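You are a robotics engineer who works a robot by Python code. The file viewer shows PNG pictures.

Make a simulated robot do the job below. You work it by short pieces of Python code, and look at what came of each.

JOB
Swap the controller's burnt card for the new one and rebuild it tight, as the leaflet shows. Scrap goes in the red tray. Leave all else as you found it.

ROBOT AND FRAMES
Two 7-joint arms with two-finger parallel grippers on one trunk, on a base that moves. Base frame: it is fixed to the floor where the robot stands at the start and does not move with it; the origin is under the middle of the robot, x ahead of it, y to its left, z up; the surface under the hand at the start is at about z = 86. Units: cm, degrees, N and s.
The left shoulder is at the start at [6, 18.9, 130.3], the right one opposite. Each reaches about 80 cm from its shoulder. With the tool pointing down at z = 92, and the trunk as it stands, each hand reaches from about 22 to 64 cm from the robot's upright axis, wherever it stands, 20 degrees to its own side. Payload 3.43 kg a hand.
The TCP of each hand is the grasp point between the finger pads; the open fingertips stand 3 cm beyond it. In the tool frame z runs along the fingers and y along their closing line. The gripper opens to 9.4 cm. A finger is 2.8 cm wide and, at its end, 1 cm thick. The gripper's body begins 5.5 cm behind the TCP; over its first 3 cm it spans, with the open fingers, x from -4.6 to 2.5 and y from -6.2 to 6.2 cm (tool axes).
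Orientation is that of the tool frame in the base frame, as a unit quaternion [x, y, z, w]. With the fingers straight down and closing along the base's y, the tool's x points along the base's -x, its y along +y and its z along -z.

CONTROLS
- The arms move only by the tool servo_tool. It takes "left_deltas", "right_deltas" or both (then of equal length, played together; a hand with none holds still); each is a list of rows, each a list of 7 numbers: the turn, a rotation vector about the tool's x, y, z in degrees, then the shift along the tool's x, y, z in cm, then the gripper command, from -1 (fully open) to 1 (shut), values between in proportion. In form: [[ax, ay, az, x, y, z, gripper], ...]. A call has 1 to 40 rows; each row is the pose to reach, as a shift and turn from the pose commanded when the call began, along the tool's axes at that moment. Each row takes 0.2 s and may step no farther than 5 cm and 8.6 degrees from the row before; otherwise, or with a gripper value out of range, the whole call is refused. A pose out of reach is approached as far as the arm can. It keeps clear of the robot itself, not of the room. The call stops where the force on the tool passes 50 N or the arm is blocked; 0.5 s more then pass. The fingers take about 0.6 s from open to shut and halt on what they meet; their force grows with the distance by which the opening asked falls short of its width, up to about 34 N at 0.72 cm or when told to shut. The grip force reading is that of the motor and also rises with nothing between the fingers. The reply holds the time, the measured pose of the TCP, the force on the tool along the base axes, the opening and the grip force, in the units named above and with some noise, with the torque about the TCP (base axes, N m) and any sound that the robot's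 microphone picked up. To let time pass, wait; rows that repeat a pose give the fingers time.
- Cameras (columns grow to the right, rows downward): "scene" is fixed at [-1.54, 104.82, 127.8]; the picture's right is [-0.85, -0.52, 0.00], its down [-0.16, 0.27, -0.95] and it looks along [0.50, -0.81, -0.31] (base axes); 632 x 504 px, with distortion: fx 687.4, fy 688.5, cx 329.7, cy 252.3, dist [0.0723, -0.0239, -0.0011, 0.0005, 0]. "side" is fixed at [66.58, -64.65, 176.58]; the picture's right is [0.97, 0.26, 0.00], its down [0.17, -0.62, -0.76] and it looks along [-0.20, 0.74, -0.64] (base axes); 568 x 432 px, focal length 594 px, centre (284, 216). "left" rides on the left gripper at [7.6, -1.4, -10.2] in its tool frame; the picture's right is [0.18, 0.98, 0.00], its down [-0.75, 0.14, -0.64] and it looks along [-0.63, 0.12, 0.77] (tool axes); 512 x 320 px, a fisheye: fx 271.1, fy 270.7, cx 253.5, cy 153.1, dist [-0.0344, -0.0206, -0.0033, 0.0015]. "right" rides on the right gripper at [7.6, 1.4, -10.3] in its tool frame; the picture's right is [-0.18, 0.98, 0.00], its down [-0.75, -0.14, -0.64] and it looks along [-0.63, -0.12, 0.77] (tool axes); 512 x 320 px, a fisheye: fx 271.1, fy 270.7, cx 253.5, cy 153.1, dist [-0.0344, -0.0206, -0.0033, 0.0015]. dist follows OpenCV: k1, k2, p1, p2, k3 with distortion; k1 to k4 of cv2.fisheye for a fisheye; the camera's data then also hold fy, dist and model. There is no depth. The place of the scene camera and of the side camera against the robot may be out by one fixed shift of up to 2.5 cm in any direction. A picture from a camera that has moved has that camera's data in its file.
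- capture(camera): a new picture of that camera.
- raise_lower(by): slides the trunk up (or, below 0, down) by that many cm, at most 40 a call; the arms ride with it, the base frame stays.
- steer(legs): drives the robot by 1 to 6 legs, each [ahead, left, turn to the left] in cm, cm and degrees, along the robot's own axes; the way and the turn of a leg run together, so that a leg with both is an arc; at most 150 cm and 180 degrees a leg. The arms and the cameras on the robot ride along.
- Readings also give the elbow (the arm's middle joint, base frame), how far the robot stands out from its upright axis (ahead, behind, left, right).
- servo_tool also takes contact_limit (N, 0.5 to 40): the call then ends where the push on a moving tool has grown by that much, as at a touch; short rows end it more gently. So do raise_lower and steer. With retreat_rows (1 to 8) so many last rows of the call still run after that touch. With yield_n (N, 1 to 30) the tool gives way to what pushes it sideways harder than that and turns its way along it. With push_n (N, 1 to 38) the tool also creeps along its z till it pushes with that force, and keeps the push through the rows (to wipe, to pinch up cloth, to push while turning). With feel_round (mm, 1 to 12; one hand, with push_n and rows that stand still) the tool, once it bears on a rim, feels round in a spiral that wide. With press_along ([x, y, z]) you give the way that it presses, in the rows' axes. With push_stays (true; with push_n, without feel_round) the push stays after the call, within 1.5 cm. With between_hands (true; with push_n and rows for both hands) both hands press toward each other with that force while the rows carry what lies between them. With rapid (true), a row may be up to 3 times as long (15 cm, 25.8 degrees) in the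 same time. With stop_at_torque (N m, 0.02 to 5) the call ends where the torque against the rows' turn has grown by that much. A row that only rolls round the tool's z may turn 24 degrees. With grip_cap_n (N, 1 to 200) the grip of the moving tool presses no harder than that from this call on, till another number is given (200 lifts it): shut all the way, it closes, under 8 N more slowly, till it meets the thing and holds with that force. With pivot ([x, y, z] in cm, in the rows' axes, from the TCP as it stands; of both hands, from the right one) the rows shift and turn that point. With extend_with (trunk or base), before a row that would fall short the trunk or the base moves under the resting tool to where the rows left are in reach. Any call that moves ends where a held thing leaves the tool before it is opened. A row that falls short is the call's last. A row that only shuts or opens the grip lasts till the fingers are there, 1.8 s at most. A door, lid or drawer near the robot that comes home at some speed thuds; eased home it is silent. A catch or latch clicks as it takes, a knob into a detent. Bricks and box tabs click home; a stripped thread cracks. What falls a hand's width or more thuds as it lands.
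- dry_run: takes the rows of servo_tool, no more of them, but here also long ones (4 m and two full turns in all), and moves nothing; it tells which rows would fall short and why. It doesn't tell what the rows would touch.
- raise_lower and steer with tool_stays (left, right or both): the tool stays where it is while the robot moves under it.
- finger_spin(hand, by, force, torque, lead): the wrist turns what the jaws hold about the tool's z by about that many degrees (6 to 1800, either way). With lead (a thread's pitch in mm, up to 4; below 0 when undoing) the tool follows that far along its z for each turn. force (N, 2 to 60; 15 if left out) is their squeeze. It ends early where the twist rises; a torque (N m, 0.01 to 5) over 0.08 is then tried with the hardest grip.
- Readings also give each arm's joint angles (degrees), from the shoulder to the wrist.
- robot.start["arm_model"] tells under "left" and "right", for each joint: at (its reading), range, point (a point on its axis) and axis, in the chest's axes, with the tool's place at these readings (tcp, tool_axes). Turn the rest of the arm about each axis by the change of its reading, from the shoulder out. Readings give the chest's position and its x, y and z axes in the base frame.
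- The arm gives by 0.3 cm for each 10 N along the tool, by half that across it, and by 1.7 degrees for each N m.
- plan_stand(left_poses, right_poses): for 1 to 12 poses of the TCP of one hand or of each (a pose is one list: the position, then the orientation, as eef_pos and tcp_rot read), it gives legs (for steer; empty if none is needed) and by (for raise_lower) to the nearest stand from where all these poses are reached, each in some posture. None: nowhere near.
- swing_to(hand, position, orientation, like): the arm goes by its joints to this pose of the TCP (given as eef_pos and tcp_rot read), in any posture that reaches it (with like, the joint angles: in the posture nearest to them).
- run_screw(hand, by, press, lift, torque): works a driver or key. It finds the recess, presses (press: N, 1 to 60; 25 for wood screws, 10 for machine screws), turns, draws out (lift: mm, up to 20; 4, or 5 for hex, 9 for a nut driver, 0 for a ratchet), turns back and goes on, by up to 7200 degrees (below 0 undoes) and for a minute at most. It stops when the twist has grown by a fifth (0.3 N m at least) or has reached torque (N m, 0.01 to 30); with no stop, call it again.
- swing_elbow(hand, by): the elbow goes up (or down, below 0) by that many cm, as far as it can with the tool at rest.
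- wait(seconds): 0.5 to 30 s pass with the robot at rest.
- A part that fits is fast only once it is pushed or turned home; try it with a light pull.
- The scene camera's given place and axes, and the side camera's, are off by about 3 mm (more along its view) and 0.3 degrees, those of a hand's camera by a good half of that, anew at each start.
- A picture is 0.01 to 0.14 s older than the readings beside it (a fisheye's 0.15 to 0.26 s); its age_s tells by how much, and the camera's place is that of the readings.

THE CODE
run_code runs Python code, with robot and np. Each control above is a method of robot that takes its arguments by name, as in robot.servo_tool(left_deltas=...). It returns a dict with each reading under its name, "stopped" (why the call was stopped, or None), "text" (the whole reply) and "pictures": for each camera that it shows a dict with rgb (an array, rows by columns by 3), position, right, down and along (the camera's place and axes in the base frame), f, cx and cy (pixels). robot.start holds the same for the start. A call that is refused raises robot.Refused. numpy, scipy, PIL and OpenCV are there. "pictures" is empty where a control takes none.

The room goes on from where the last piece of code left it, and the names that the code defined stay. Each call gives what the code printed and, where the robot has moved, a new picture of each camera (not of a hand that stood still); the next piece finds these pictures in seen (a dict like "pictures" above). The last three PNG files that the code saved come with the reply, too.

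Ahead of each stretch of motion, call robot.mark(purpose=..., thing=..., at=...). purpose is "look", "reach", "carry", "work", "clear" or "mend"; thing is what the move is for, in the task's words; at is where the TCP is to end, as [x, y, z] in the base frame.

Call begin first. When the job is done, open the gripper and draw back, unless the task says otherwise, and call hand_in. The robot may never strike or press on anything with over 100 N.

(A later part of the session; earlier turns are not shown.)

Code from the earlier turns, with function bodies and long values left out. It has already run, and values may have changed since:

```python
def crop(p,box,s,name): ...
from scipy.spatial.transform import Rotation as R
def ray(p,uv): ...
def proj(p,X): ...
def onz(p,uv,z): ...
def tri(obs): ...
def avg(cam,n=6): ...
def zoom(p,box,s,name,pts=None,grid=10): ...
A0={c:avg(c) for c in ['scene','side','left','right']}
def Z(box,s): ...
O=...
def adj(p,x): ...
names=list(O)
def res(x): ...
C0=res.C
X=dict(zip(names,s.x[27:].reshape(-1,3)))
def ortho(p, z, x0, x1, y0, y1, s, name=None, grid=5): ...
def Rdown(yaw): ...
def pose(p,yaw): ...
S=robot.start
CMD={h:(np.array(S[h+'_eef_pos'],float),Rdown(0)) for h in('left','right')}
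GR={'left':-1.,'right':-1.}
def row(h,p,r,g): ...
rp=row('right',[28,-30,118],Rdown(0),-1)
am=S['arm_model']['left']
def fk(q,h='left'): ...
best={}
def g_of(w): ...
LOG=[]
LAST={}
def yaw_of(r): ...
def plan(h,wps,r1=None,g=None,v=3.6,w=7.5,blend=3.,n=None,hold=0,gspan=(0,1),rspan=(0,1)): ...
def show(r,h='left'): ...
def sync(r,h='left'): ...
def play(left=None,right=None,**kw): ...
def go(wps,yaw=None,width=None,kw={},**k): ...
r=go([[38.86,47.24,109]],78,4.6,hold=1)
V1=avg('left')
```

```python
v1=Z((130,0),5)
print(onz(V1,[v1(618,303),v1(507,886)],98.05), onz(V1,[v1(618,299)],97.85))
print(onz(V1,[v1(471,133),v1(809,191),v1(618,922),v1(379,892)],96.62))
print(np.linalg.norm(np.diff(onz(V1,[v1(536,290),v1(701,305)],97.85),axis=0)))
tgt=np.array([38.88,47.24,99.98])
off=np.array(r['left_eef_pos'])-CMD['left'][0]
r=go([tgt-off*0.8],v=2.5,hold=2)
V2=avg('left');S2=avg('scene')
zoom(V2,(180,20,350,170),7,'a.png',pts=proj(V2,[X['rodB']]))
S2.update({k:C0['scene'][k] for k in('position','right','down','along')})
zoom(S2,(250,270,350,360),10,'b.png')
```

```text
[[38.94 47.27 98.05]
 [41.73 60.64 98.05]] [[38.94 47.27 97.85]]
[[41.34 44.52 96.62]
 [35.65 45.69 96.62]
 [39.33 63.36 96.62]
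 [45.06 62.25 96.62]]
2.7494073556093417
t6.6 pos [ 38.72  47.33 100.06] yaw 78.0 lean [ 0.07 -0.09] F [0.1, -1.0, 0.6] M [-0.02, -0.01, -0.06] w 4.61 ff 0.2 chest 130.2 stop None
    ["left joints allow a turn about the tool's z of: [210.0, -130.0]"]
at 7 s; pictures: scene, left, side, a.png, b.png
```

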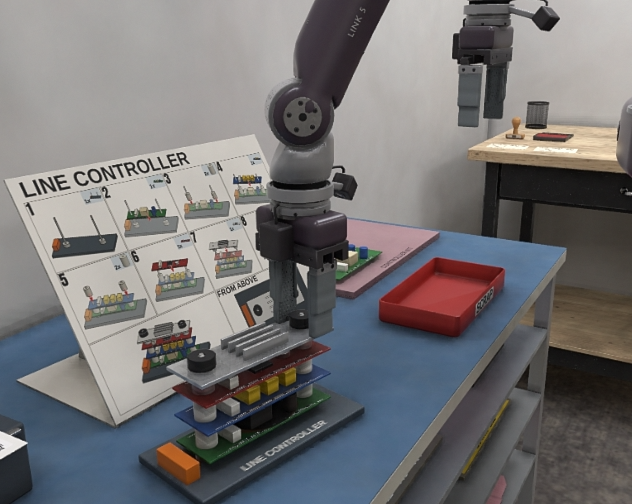

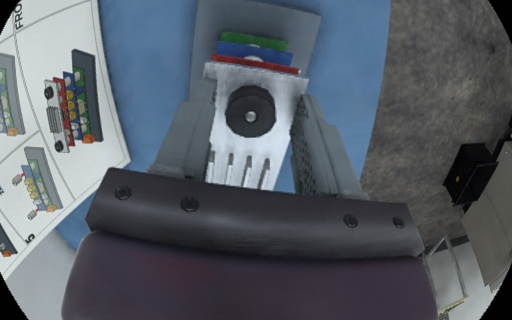

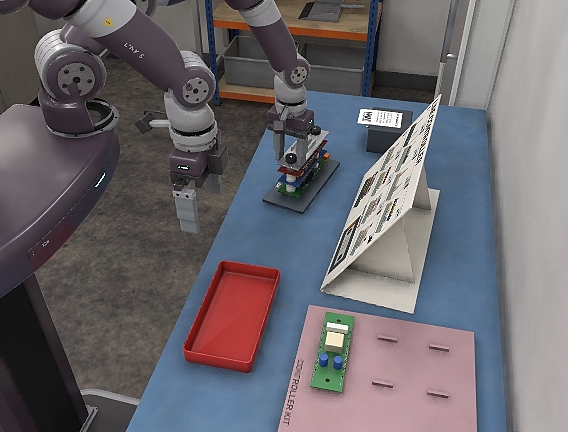

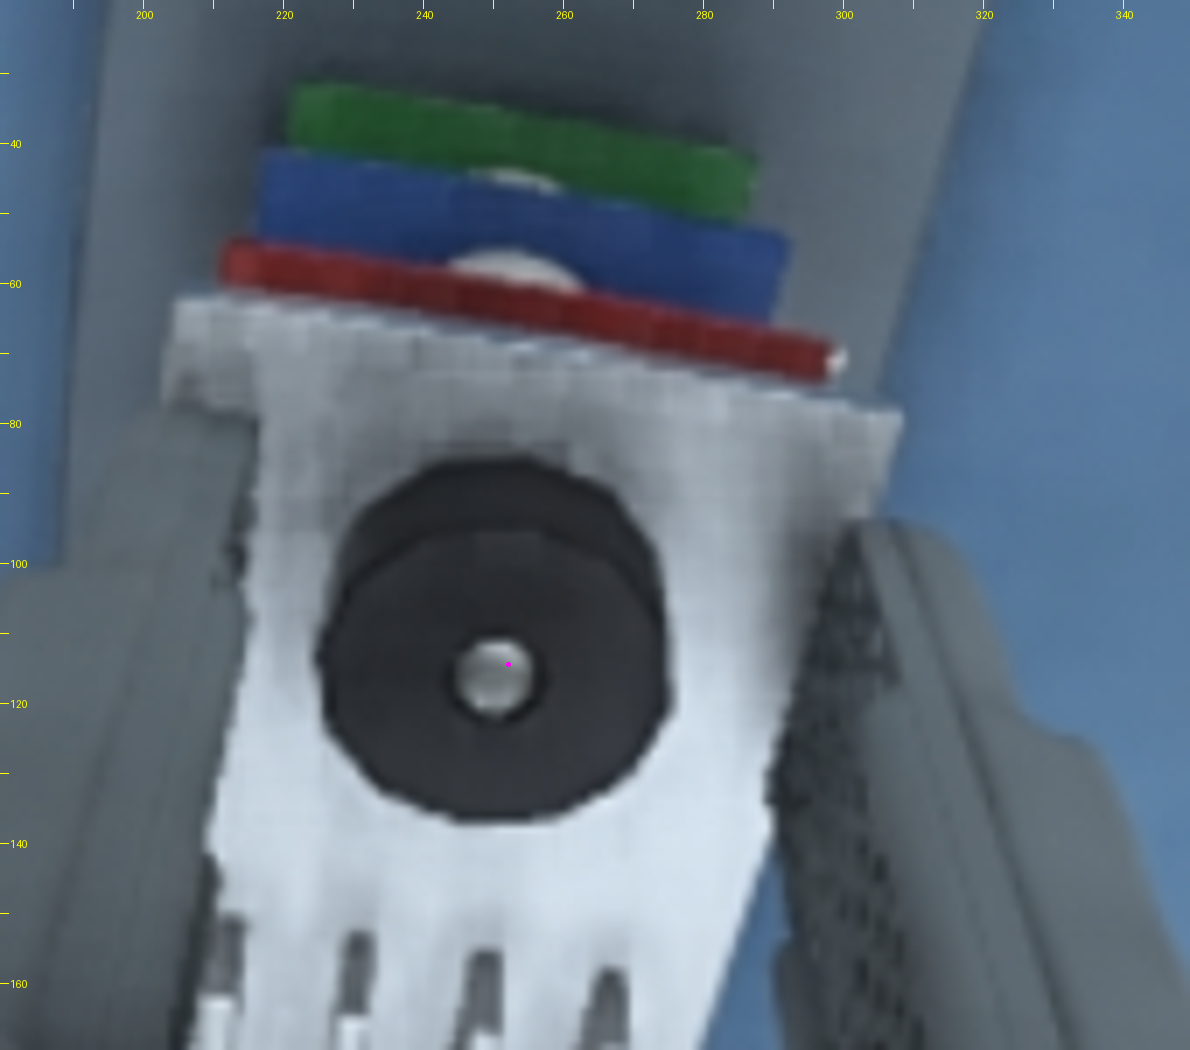

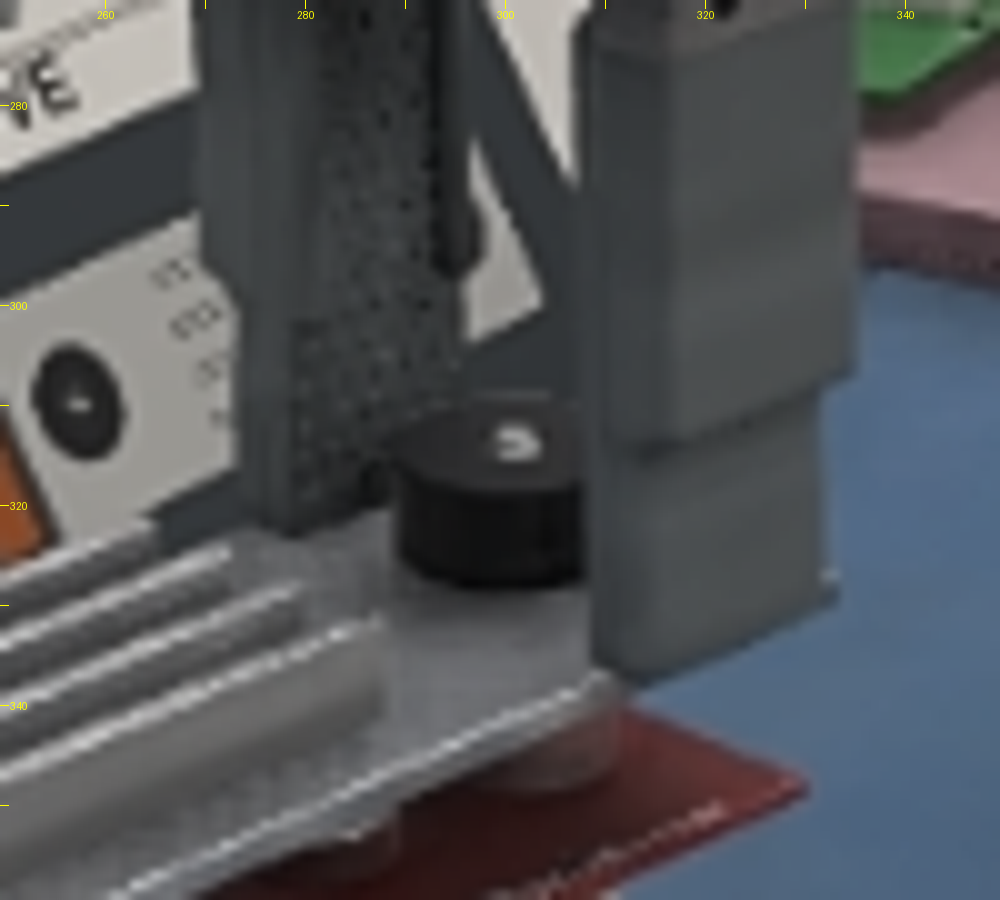

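```python
def toolcam(p,r,h='left'):
    q=R.from_quat(r[h+'_tcp_rot']).inv(); o=dict(p)
    o['position']=q.apply(p['position']-np.array(r[h+'_eef_pos']))
    for k in('right','down','along'): o[k]=q.apply(p[k])
    return o
for p,rr in((A0['left'],S),(V1,LOG[0]),(V2,LOG[1])):
    t=toolcam(p,rr); print(t['position'],np.round(np.r_[t['right'],t['down'],t['along']],4).tolist())
TC=toolcam(V2,LOG[1])
v2=Z((180,20),7)
print('rod in tool',onz(TC,v2(496,677),100.06-98.05),'base',onz(V2,v2(496,677),98.05))
print('nut edges',onz(TC,[v2(316,660),v2(676,690),v2(505,528),v2(488,825)],100.06-97.85))
print('finger tips',onz(TC,[v2(258,412),v2(852,522),v2(770,800),v2(208,835)],3.0))
print(tri([(V1,np.array(v1(618,303))),(V2,np.array(v2(496,677))),(C0['scene'],np.array(O['rodB']['scene']))]))
print(tri([(V1,np.array(v1(809,191))),(V2,np.array(v2(905,411))),(C0['scene'],np.array(O['pl--']['scene']))]))
q=R.from_quat(r['left_tcp_rot']); tp=np.array(r['left_eef_pos'])
pts=[tp+q.apply([x,y,3]) for x in(-1.4,1.4) for y in(-3.3,-2.3,2.3,3.3)]
zoom(S2,(250,270,350,360),10,'b.png',pts=proj(S2,pts))
zoom(V2,(180,20,350,170),7,'a.png',pts=proj(V2,pts))
```

```text
[  7.74  -1.35 -10.35] [0.1845, 0.9828, -0.002, -0.7546, 0.1403, -0.641, -0.6297, 0.1197, 0.7676]
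[  7.47  -1.39 -10.15] [0.1837, 0.983, 0.0012, -0.7531, 0.1415, -0.6424, -0.6317, 0.1171, 0.7663]
[  7.51  -1.51 -10.28] [0.1856, 0.9826, -0.0013, -0.754, 0.1416, -0.6415, -0.6302, 0.1201, 0.7671]
rod in tool [[-0.09 -0.23  2.01]] base [[38.96 47.37 98.05]]
nut edges [[-0.31 -1.6   2.21]
 [-0.07  1.19  2.21]
 [ 1.08 -0.38  2.21]
 [-1.64 -0.01  2.21]]
finger tips [[ 1.35 -2.35  3.  ]
 [ 1.28  2.37  3.  ]
 [-1.49  2.44  3.  ]
 [-2.77 -2.33  3.  ]]
(array([38.93, 47.26, 98.14]), [array([0.1, 0.3]), array([ 0.6, -0.9]), array([-0.4, -0.2])])
(array([35.67, 45.72, 96.64]), [array([-0.2,  0.5]), array([ 0.4, -0.7]), array([-0.1, -0.1])])
at 7 s; pictures: b.png, a.png
```

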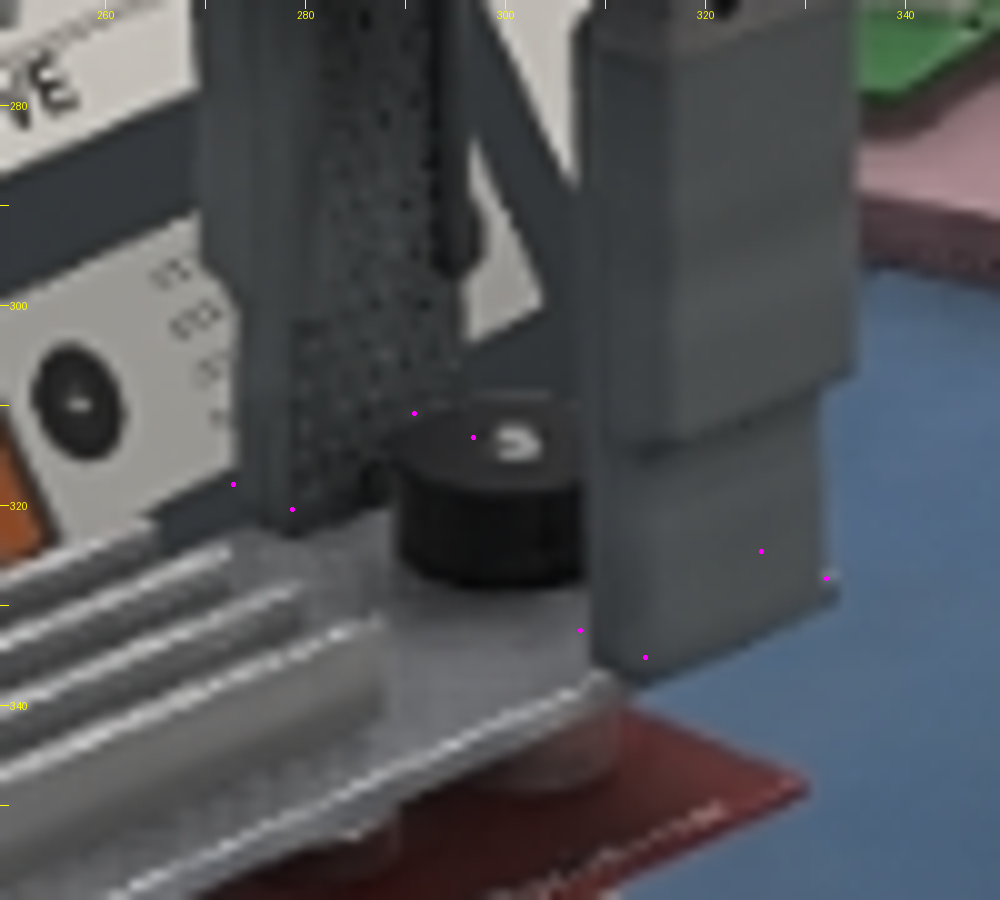

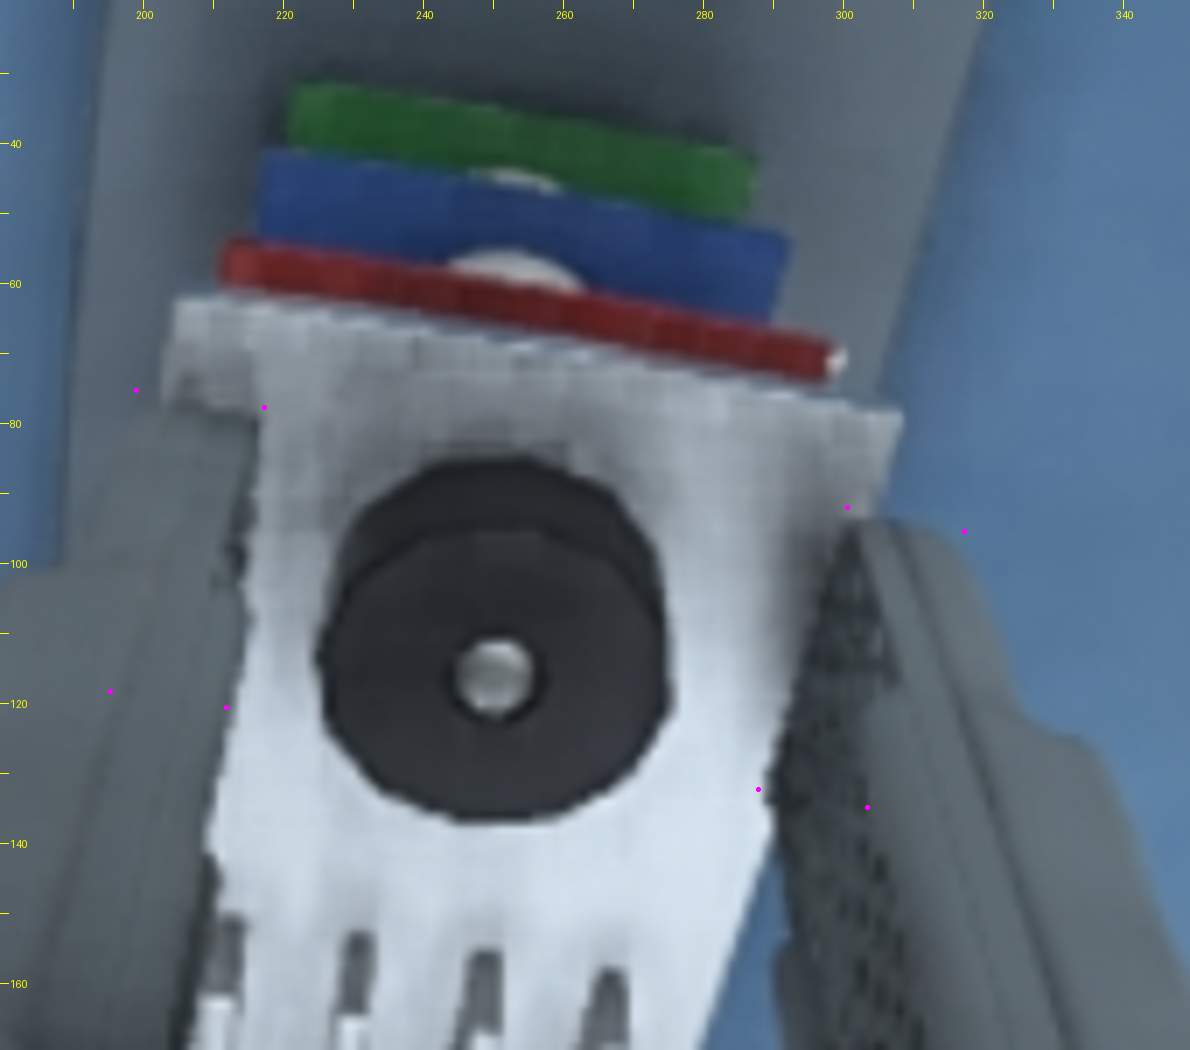

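```python
def camR(p): return np.stack([p['right'],p['down'],p['along']],1)
MS=[toolcam(p,rr) for p,rr in((A0['left'],S),(V1,LOG[0]),(V2,LOG[1]))]
Mp=np.array([7.58,-1.42,-10.24]); MR=R.from_matrix([camR(t) for t in MS]).mean()
def true(p=None):
    p=p or robot.capture(camera='left')['pictures']['left']
    q=R.from_matrix(camR(p))*MR.inv()
    return p['position']-q.apply(Mp),q
for p in(A0['left'],V1,V2): a,b=true(p); print(a,yaw_of(b))
print(CMD['left'][0])
robot.mark(purpose='work',thing='first thumb nut',at=[38.95,47.3,99.9])
c=CMD['left'][0]+np.array([.21,-.045,0.03])
r=play(left=[(c,Rdown(78),GR['left']),(c,Rdown(78),g_of(3.3))])
r=play(left=[(c,Rdown(78),1.)]*3)
r=play(left=[(c,Rdown(78+a),1.) for a in(2,4,6,8,10,12,12,12)],stop_at_torque=0.6)
a,b=true();print(a,yaw_of(b))
def fixed(cam,n=4):
    q=avg(cam,n); q.update({k:C0[cam][k] for k in('position','right','down','along')}); return q
S3=fixed('scene'); zoom(S3,(130,270,370,504),5,'b.png',pts=proj(S3,[X[n] for n in names[:21]]))
```

```text
[ 17.17  52.98 115.23] -0.007307599138195892
[ 38.88  47.16 109.06] 78.01945326725603
[ 38.81  47.38 100.1 ] 78.04092240820118
[38.88 47.4  99.87]
t7.3 pos [ 38.82  47.16 100.03] yaw 78.1 lean [-0.09 -0.07] F [-1.1, -0.2, 0.5] M [0.01, -0.01, 0.0] w 3.29 ff 0.0 chest 130.2 stop None
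    ["left joints allow a turn about the tool's z of: [210.0, -130.0]"]
t8.3 pos [ 39.    47.19 100.03] yaw 78.1 lean [ 0.07 -0.09] F [3.0, -0.8, 0.3] M [0.05, -0.08, -0.01] w 2.67 ff 33.7 chest 130.3 stop None
    ["left joints allow a turn about the tool's z of: [210.0, -130.0]"]
t10.0 pos [ 38.98  47.19 100.04] yaw 90.2 lean [ 0.   -0.16] F [1.5, 0.2, 3.0] M [0.0, 0.03, -0.06] w 2.67 ff 34.0 chest 130.3 stop None
    ["left joints allow a turn about the tool's z of: [220.0, -120.0]"]
[ 39.05  47.37 100.17] 90.1061544205115
at 10 s; pictures: scene, left, side, b.png
```

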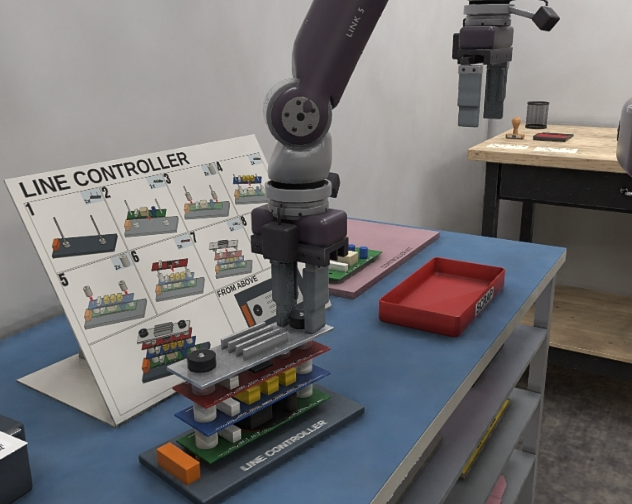

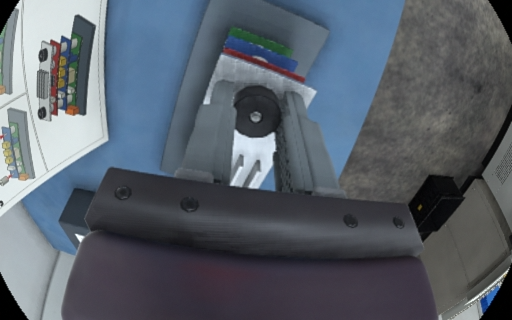

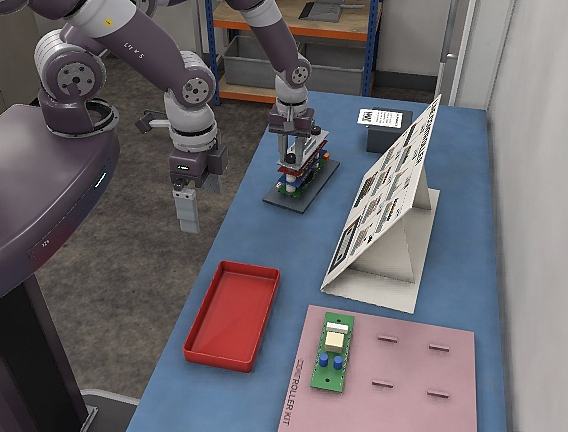

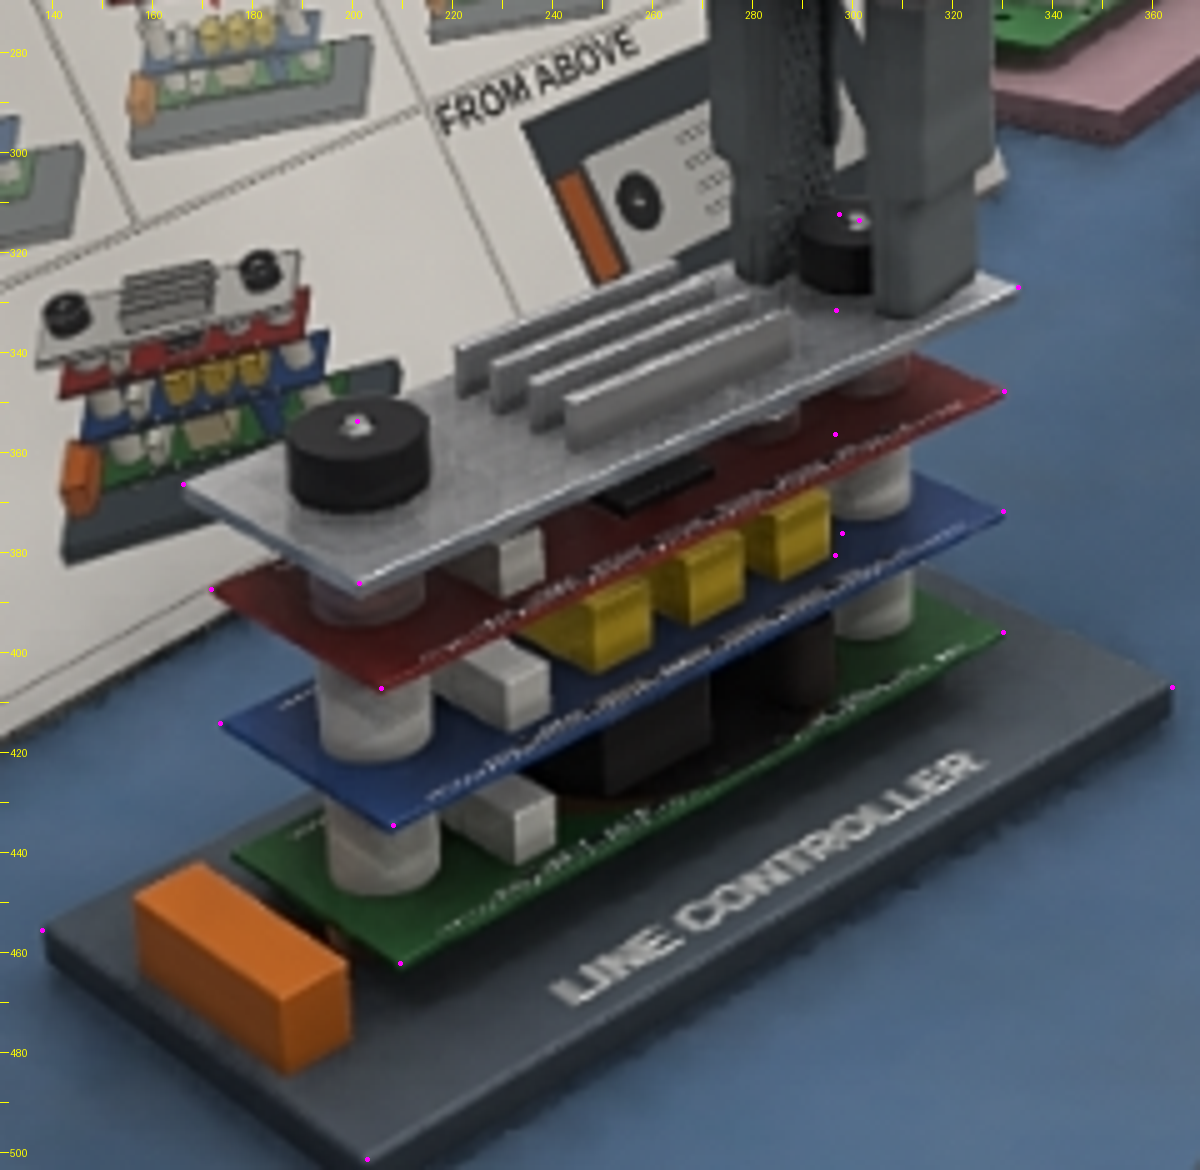

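```python
V3=avg('left',3)
r=robot.finger_spin(hand='left',by=-720,force=15,lead=-1.0); show(r); LOG.append(r)
V4=avg('left',3);a,b=true(V4);print(a,yaw_of(b))
S4=fixed('scene'); zoom(S4,(260,280,345,350),10,'b.png',pts=proj(S4,[X['rodB']]))
zoom(V4,(180,20,350,170),7,'a.png',pts=proj(V4,[X['rodB']]))
```

```text
t65.2 pos [ 39.1   47.2  100.36] yaw 90.2 lean [ 0.41 -0.89] F [-0.4, 0.3, -0.3] M [-0.01, 0.01, 0.02] w 4.23 ff 0.1 chest 130.3 stop None
    ['fingers rolled: -720.0', 'strokes: 6']
[ 38.97  47.33 100.43] 89.95469027164457
at 65 s; pictures: scene, left, side, b.png, a.png
```

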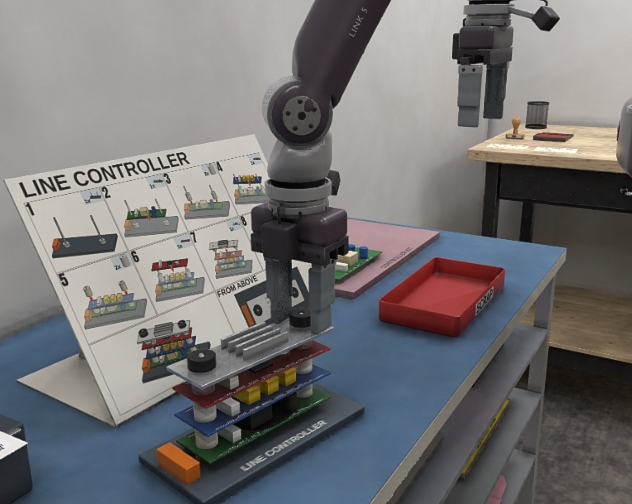

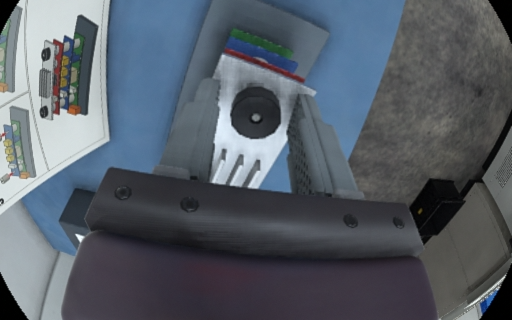

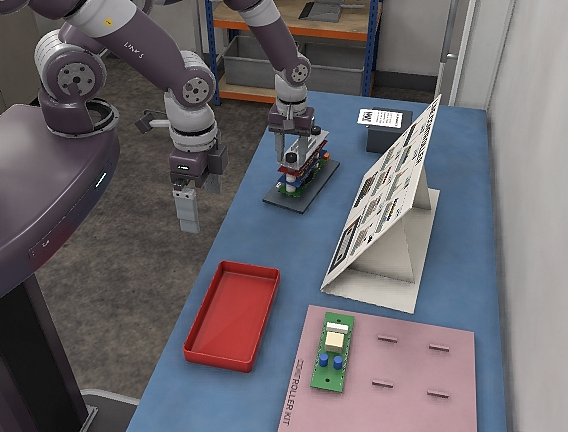

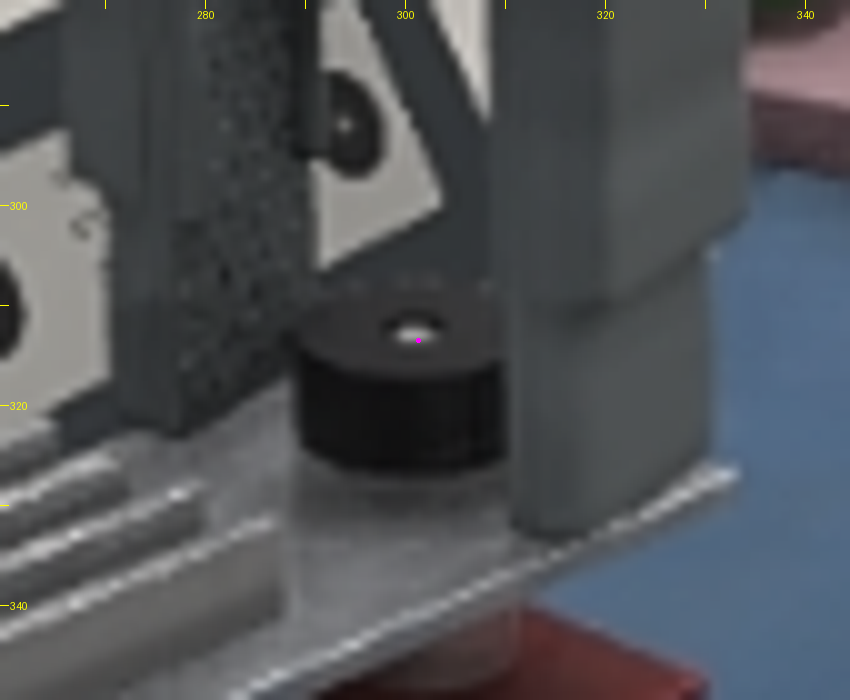

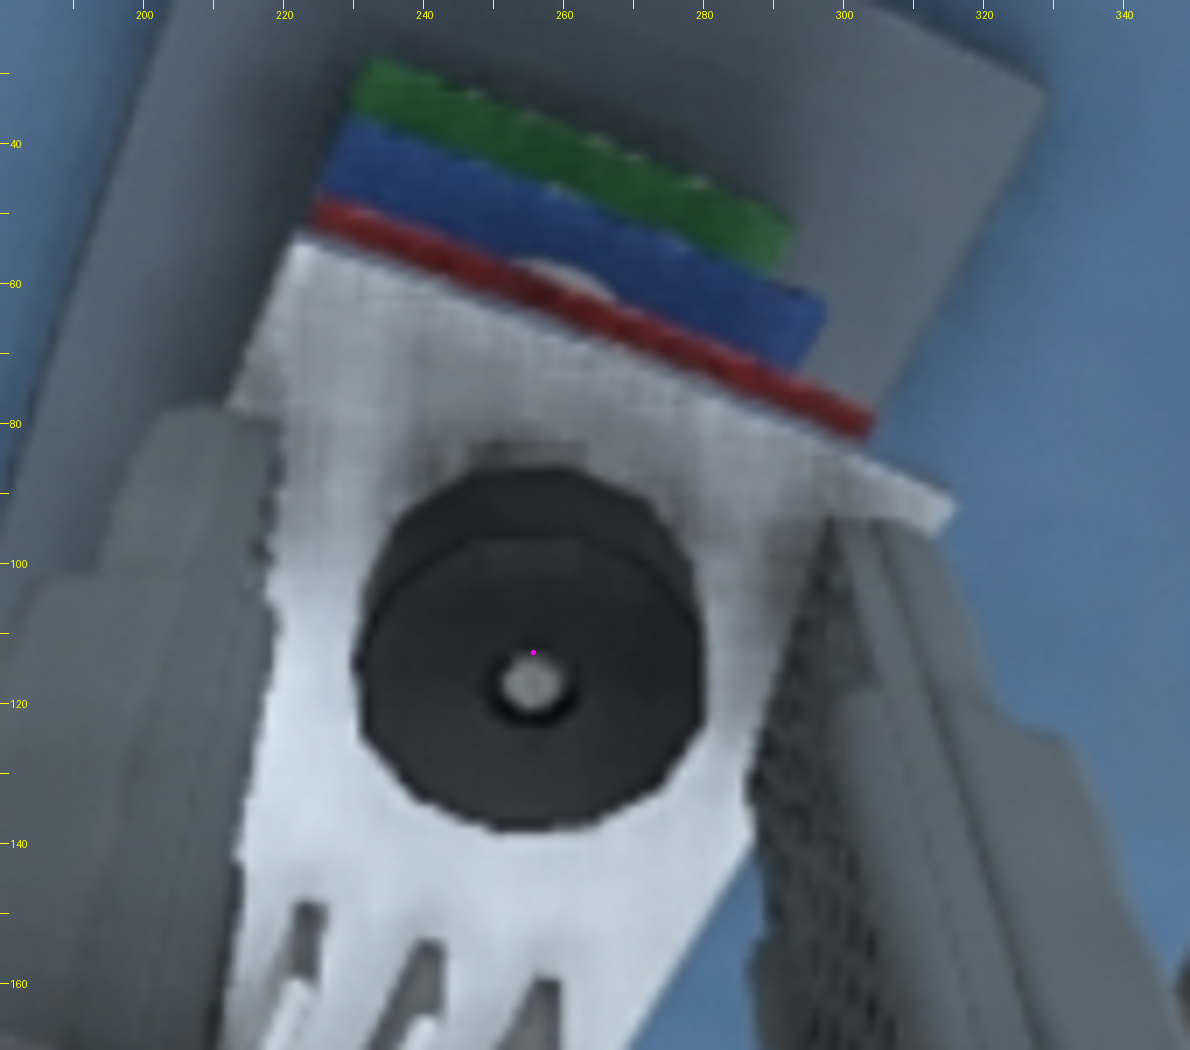

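```python
import time
t0=time.time()
r=robot.finger_spin(hand='left',by=-1800,force=15,lead=-1.0); show(r); LOG.append(r)
print(time.time()-t0)
V4=avg('left',3);a,b=true(V4);print(a,yaw_of(b))
S4=fixed('scene'); zoom(S4,(260,280,345,350),10,'b.png',pts=proj(S4,[X['rodB']]))
zoom(V4,(180,20,350,170),7,'a.png',pts=proj(V4,[X['rodB']]))
```

```text
t120.8 pos [ 38.94  47.17 101.11] yaw -170.0 lean [ 0.14 -0.33] F [-0.3, -0.4, -0.2] M [0.01, 0.02, 0.0] w 2.72 ff 13.4 chest 130.3 stop it has come off its thread and is still held
    ['fingers rolled: -820.0', 'strokes: 6', 'stopped: it has come off its thread and is still held']
65.82016706466675
[ 38.98  47.46 101.03] -170.0332109720288
at 121 s; pictures: scene, left, side, b.png, a.png
```

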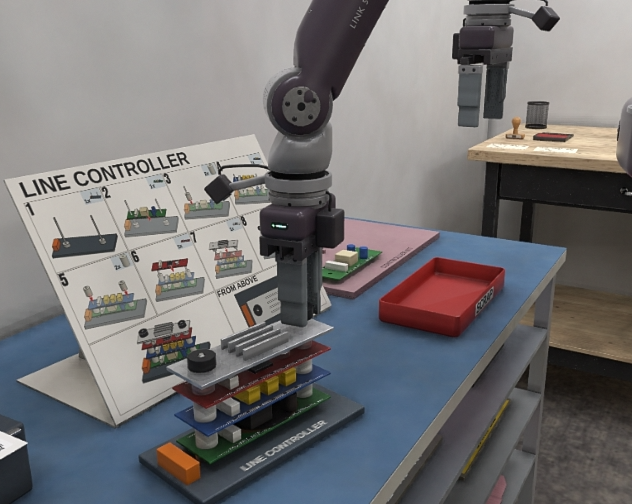

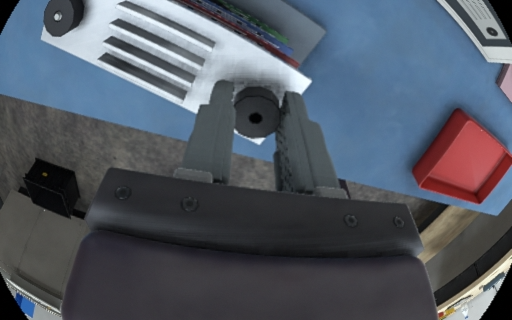

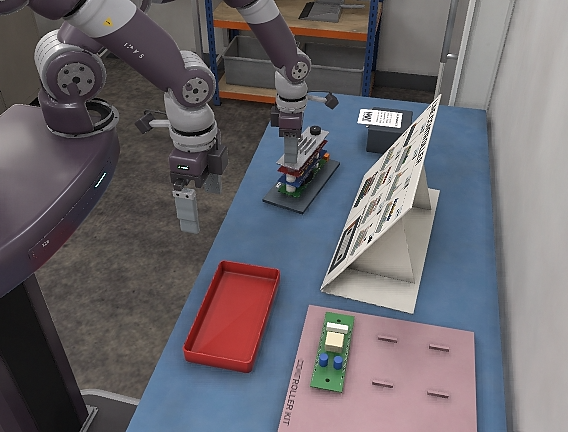

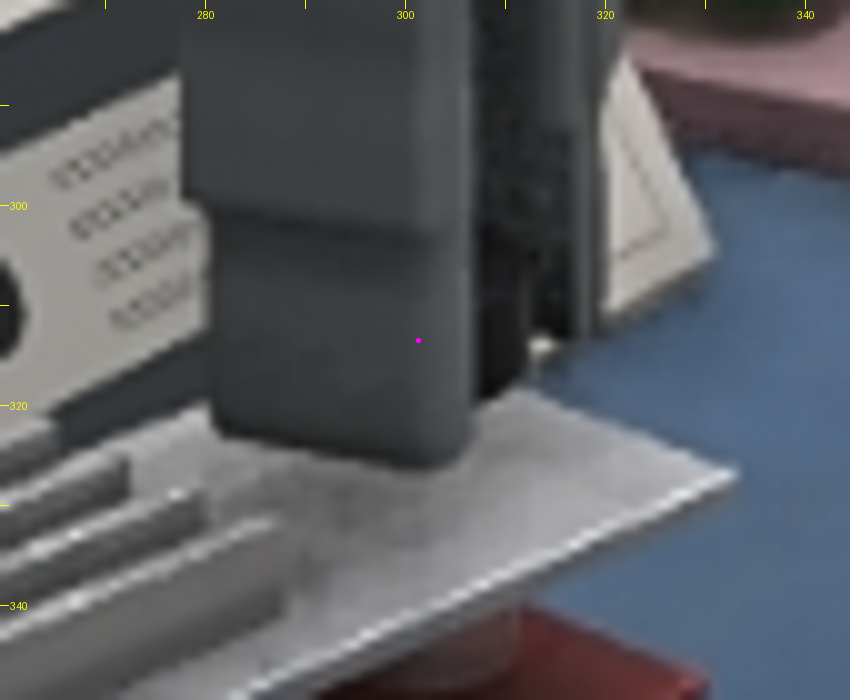

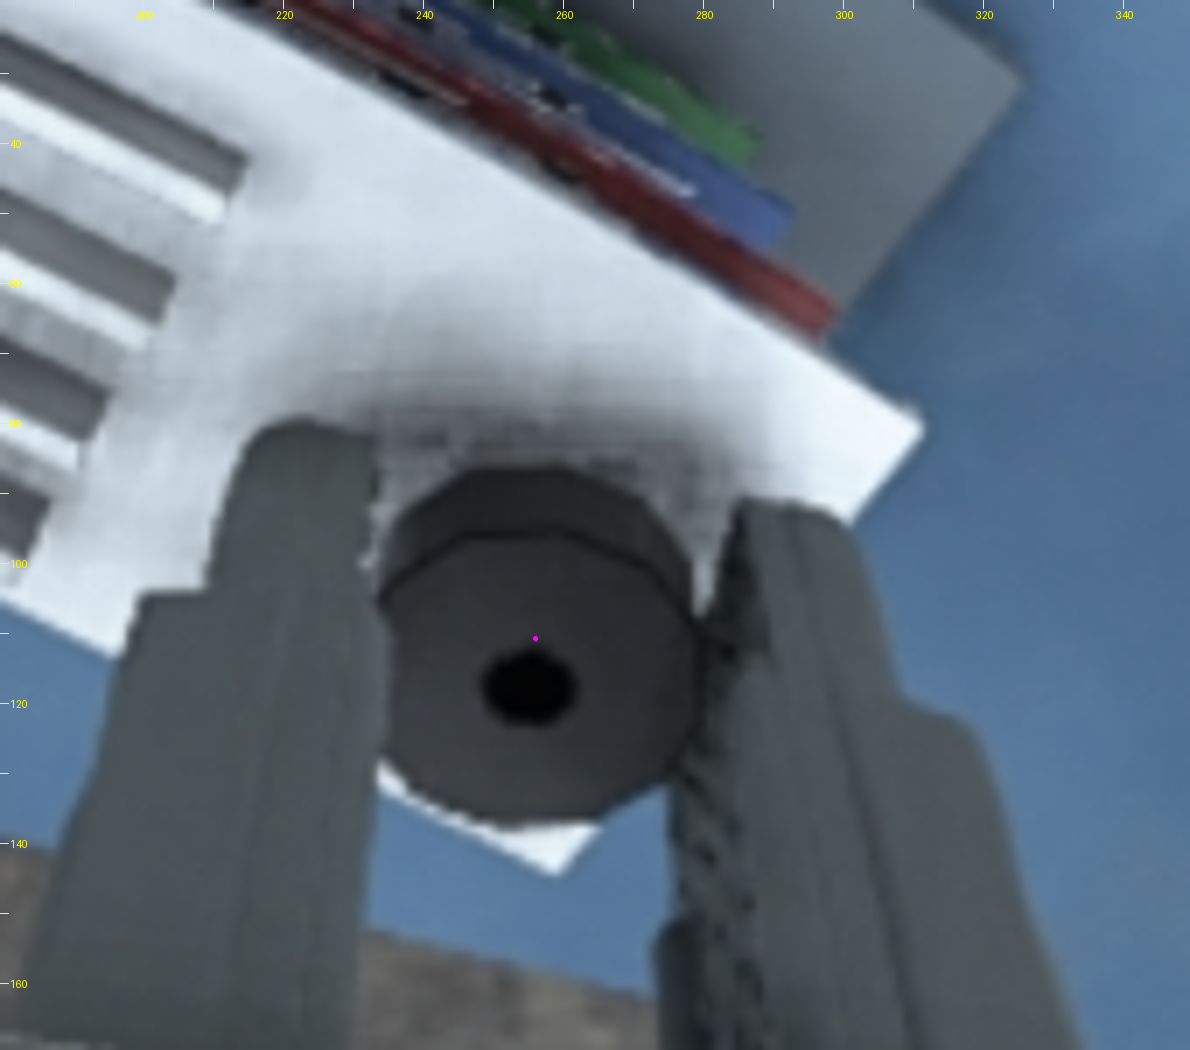

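```python
def resync():
    p,q=true(); CMD['left']=(p,q); return p,q
def st():
    p,q=true(); print('   true',p,'yaw %.2f'%yaw_of(q),'lean',np.degrees(q.apply([0,0,1])[:2])); return p,q
p,q=resync(); GR['left']=1.
LANE={'red':31.,'plate':39.2,'blue':47.4}; YC=30.8
robot.mark(purpose='carry',thing='first thumb nut',at=[31,24.1,89.3])
r=go([p+[0,0,4],[31,24.1,99],[31,24.1,90.3]],90,rspan=(.1,.85),kw=dict(grip_cap_n=20))
p,q=st()
r=go([CMD['left'][0]+[0,0,-1.6]],n=8,kw=dict(contact_limit=2.5))
p,q=st()
```

```text
t126.6 pos [31.1  23.77 90.25] yaw 90.3 lean [0.08 0.08] F [0.4, -0.4, -0.3] M [-0.03, 0.03, -0.02] w 2.7 ff 20.1 chest 130.4 stop None
    ["left joints allow a turn about the tool's z of: [250.0, -250.0]"]
   true [31.02 23.92 90.52] yaw 90.21 lean [0.05 0.13]
t128.6 pos [30.95 23.69 88.96] yaw 90.3 lean [0.08 0.08] F [0.4, 0.5, -0.2] M [0.04, 0.0, 0.01] w 2.7 ff 19.9 chest 130.4 stop stopped in row 7 (left hand): the force on the tool changed by as much as was asked; the commanded pose now lies on the row's line, as far along as the tool got
    ["left joints allow a turn about the tool's z of: [250.0, -90.0]", "stopped in row 7 (left hand): the force on the tool changed by as much as was asked; the commanded pose now lies on the row's line, as far along as the tool got"]
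   true [30.92 23.86 89.05] yaw 90.20 lean [0.12 0.14]
at 129 s; pictures: scene, left, side
```

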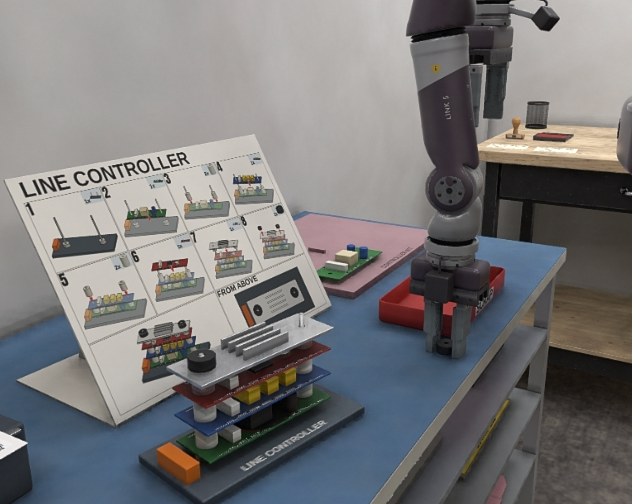

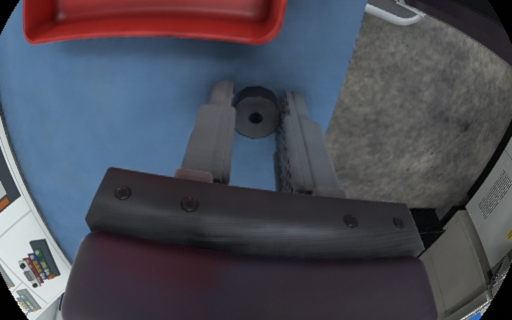

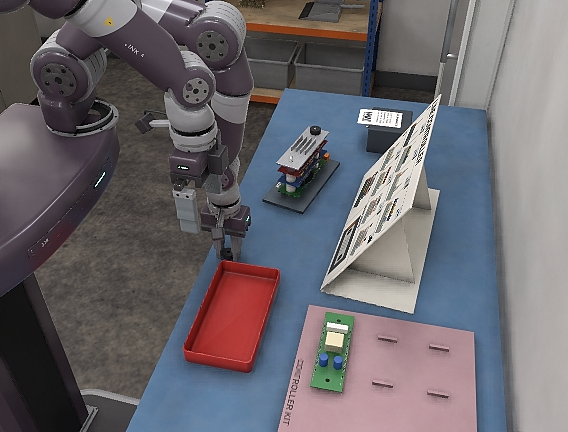

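```python
Mc=np.array([7.61,-1.54,-10.26])
def hand(n=4):
    v=avg('left',n); p,q=true(v); v['position']=p+q.apply(Mc); v['tcp']=p; v['q']=q; return v
TC=dict(V2); TC['position']=Mc.copy(); TC['right'],TC['down'],TC['along']=MR.as_matrix().T
PARK={'nutB':true()}
p,q=resync()
robot.mark(purpose='clear',thing='first thumb nut',at=list(p+[0,0,4]))
r=play(left=[(p,q,g_of(4.4))]*2)
RA=np.array([41.85,60.62]);RB=np.array([39.06,47.3])
robot.mark(purpose='reach',thing='second thumb nut',at=[*RA,100.1])
L=plan('left',[p+[0,0,9],[35,40,105],[*RA,105],[*RA,100.1]],Rdown(78),rspan=(.1,.8),blend=4,hold=1)
Rr=plan('right',[[30,-28,118]],n=len(L)-4)
r=play(left=L,right=Rr)
V=hand(); print(V['tcp'],yaw_of(V['q']))
zoom(V,(180,20,350,170),7,'a.png',pts=proj(TC,[[0,0,2.05]]))
```

```text
t129.3 pos [31.04 23.74 89.12] yaw 90.3 lean [0. 0.] F [-0.6, 0.4, 0.5] M [0.0, 0.02, 0.01] w 4.39 ff 0.1 chest 130.4 stop None
    ["left joints allow a turn about the tool's z of: [250.0, -90.0]"]
t134.8 pos [ 42.04  60.41 100.15] yaw 78.0 lean [ 0.06 -0.25] F [0.9, 0.9, 0.8] M [-0.01, 0.01, 0.01] w 4.39 ff 0.0 chest 130.8 stop None
    ["left joints allow a turn about the tool's z of: [200.0, -140.0]", "right joints allow a turn about the tool's z of: [190.0, -150.0]"]
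t134.8 pos [ 29.83 -28.12 118.22] yaw 0.0 lean [ 0.   -0.11] F [0.3, 0.4, 0.3] M [0.02, 0.04, -0.04] w 9.4 ff 0.1 chest 130.8 stop None
    ["left joints allow a turn about the tool's z of: [200.0, -140.0]", "right joints allow a turn about the tool's z of: [190.0, -150.0]"]
[ 42.08  60.58 100.05] 77.86002372808044
at 135 s; pictures: scene, right, left, side, a.png
```

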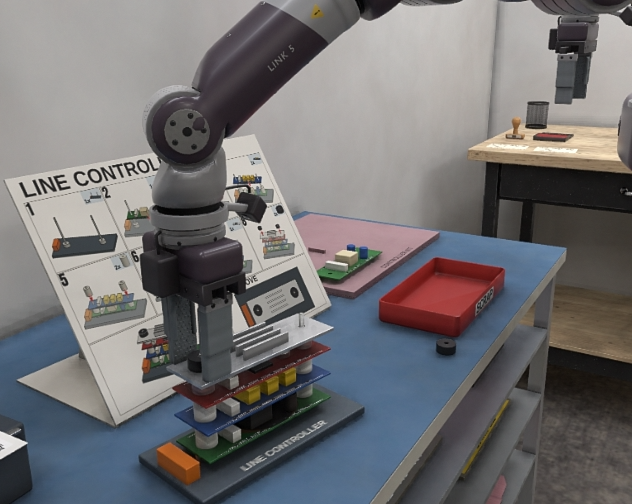

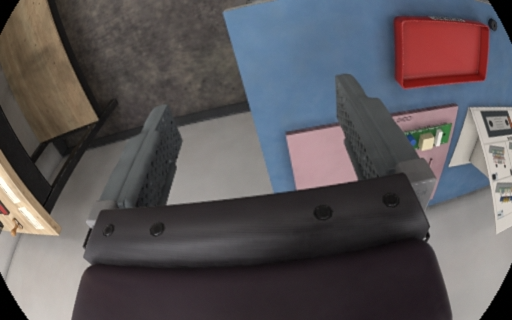

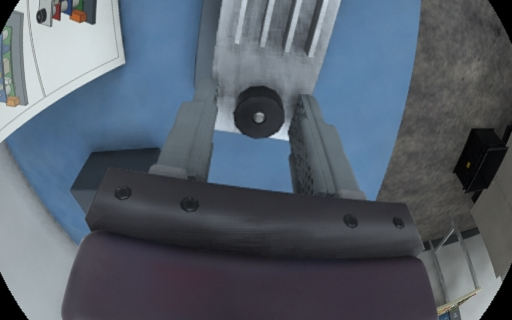

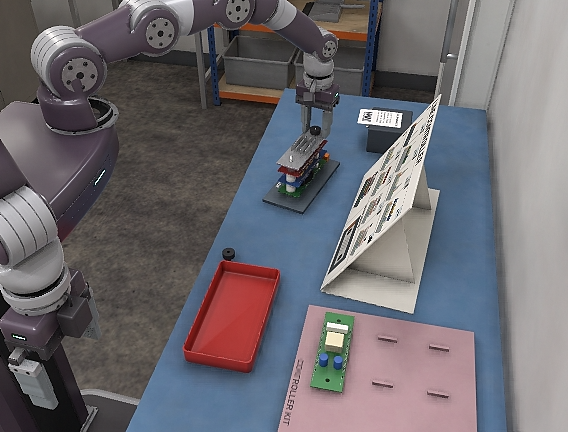

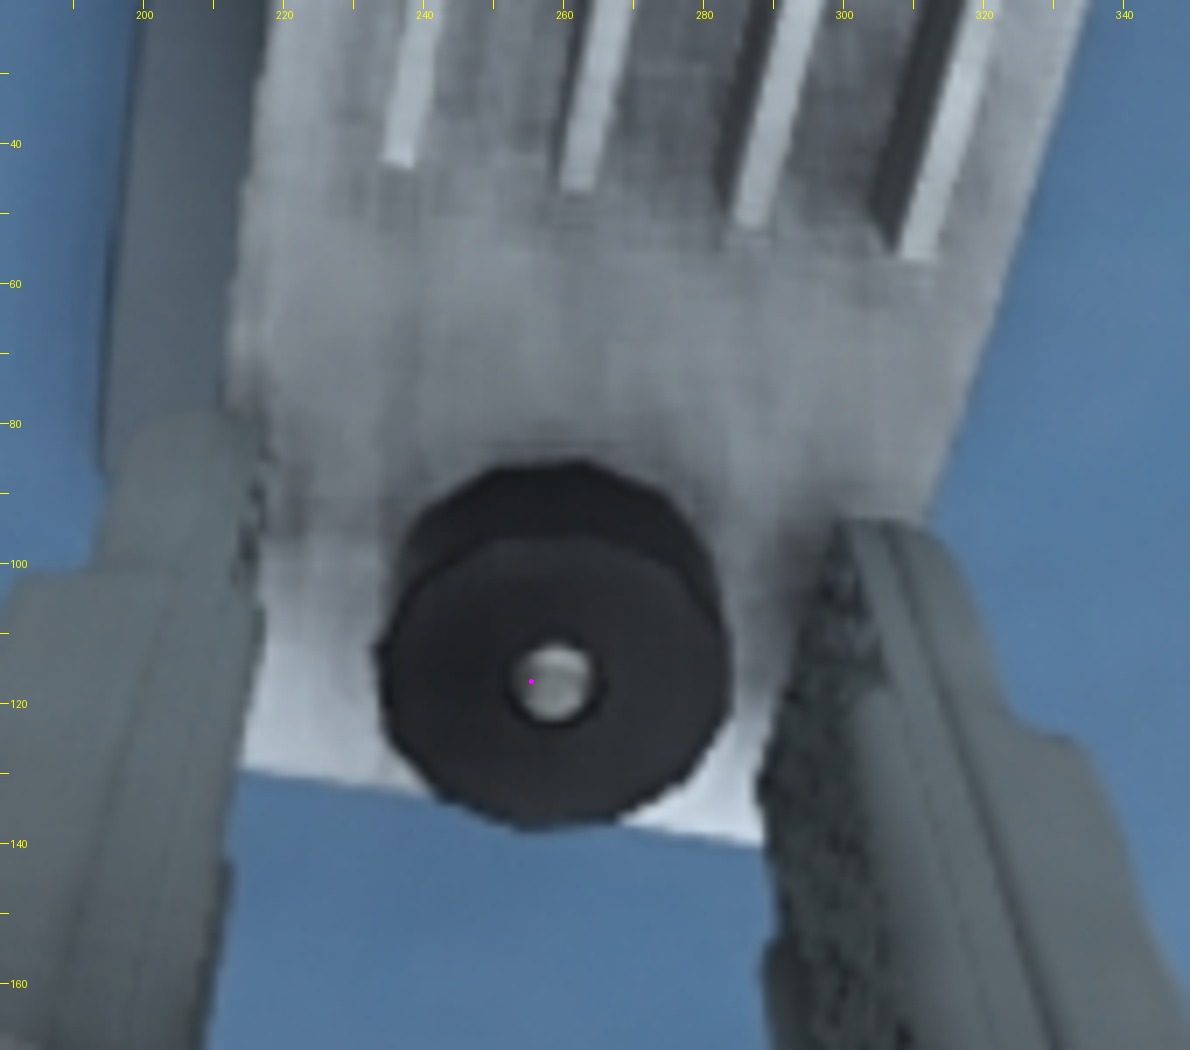

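```python
d=onz(TC,v2(555,684),2.05)[0]; print(d, onz(V,v2(555,684),98.0))
robot.mark(purpose='work',thing='second thumb nut',at=[*RA,101])
c=CMD['left'][0]+Rdown(78).apply([d[0],d[1],0])
r=play(left=[(c,Rdown(78),GR['left']),(c,Rdown(78),g_of(3.5))]); st()
r=robot.finger_spin(hand='left',by=-1800,force=15,lead=-1.0); show(r); LOG.append(r)
V=hand(); print(V['tcp'],yaw_of(V['q']))
zoom(V,(180,20,350,170),7,'a.png',pts=proj(TC,[[0,0,2.05]]))
```

```text
[0.01 0.18 2.05] [[41.91 60.6  98.  ]]
t135.5 pos [ 41.78  60.69 100.23] yaw 78.0 lean [-0.11 -0.23] F [-1.2, -0.6, -0.8] M [-0.03, -0.01, 0.01] w 3.51 ff 0.0 chest 130.8 stop None
    ["left joints allow a turn about the tool's z of: [200.0, -140.0]"]
   true [ 41.86  60.64 100.2 ] yaw 77.83 lean [ 0.16 -0.22]
t207.5 pos [ 41.74  60.52 100.42] yaw -162.5 lean [-0.1  -0.13] F [0.3, 0.2, -0.4] M [0.0, 0.01, -0.01] w 4.23 ff 0.0 chest 130.8 stop None
    ['fingers rolled: -1020.0', 'strokes: 7']
[ 41.8   60.49 100.5 ] -162.61895191875416
at 208 s; pictures: scene, left, side, a.png
```

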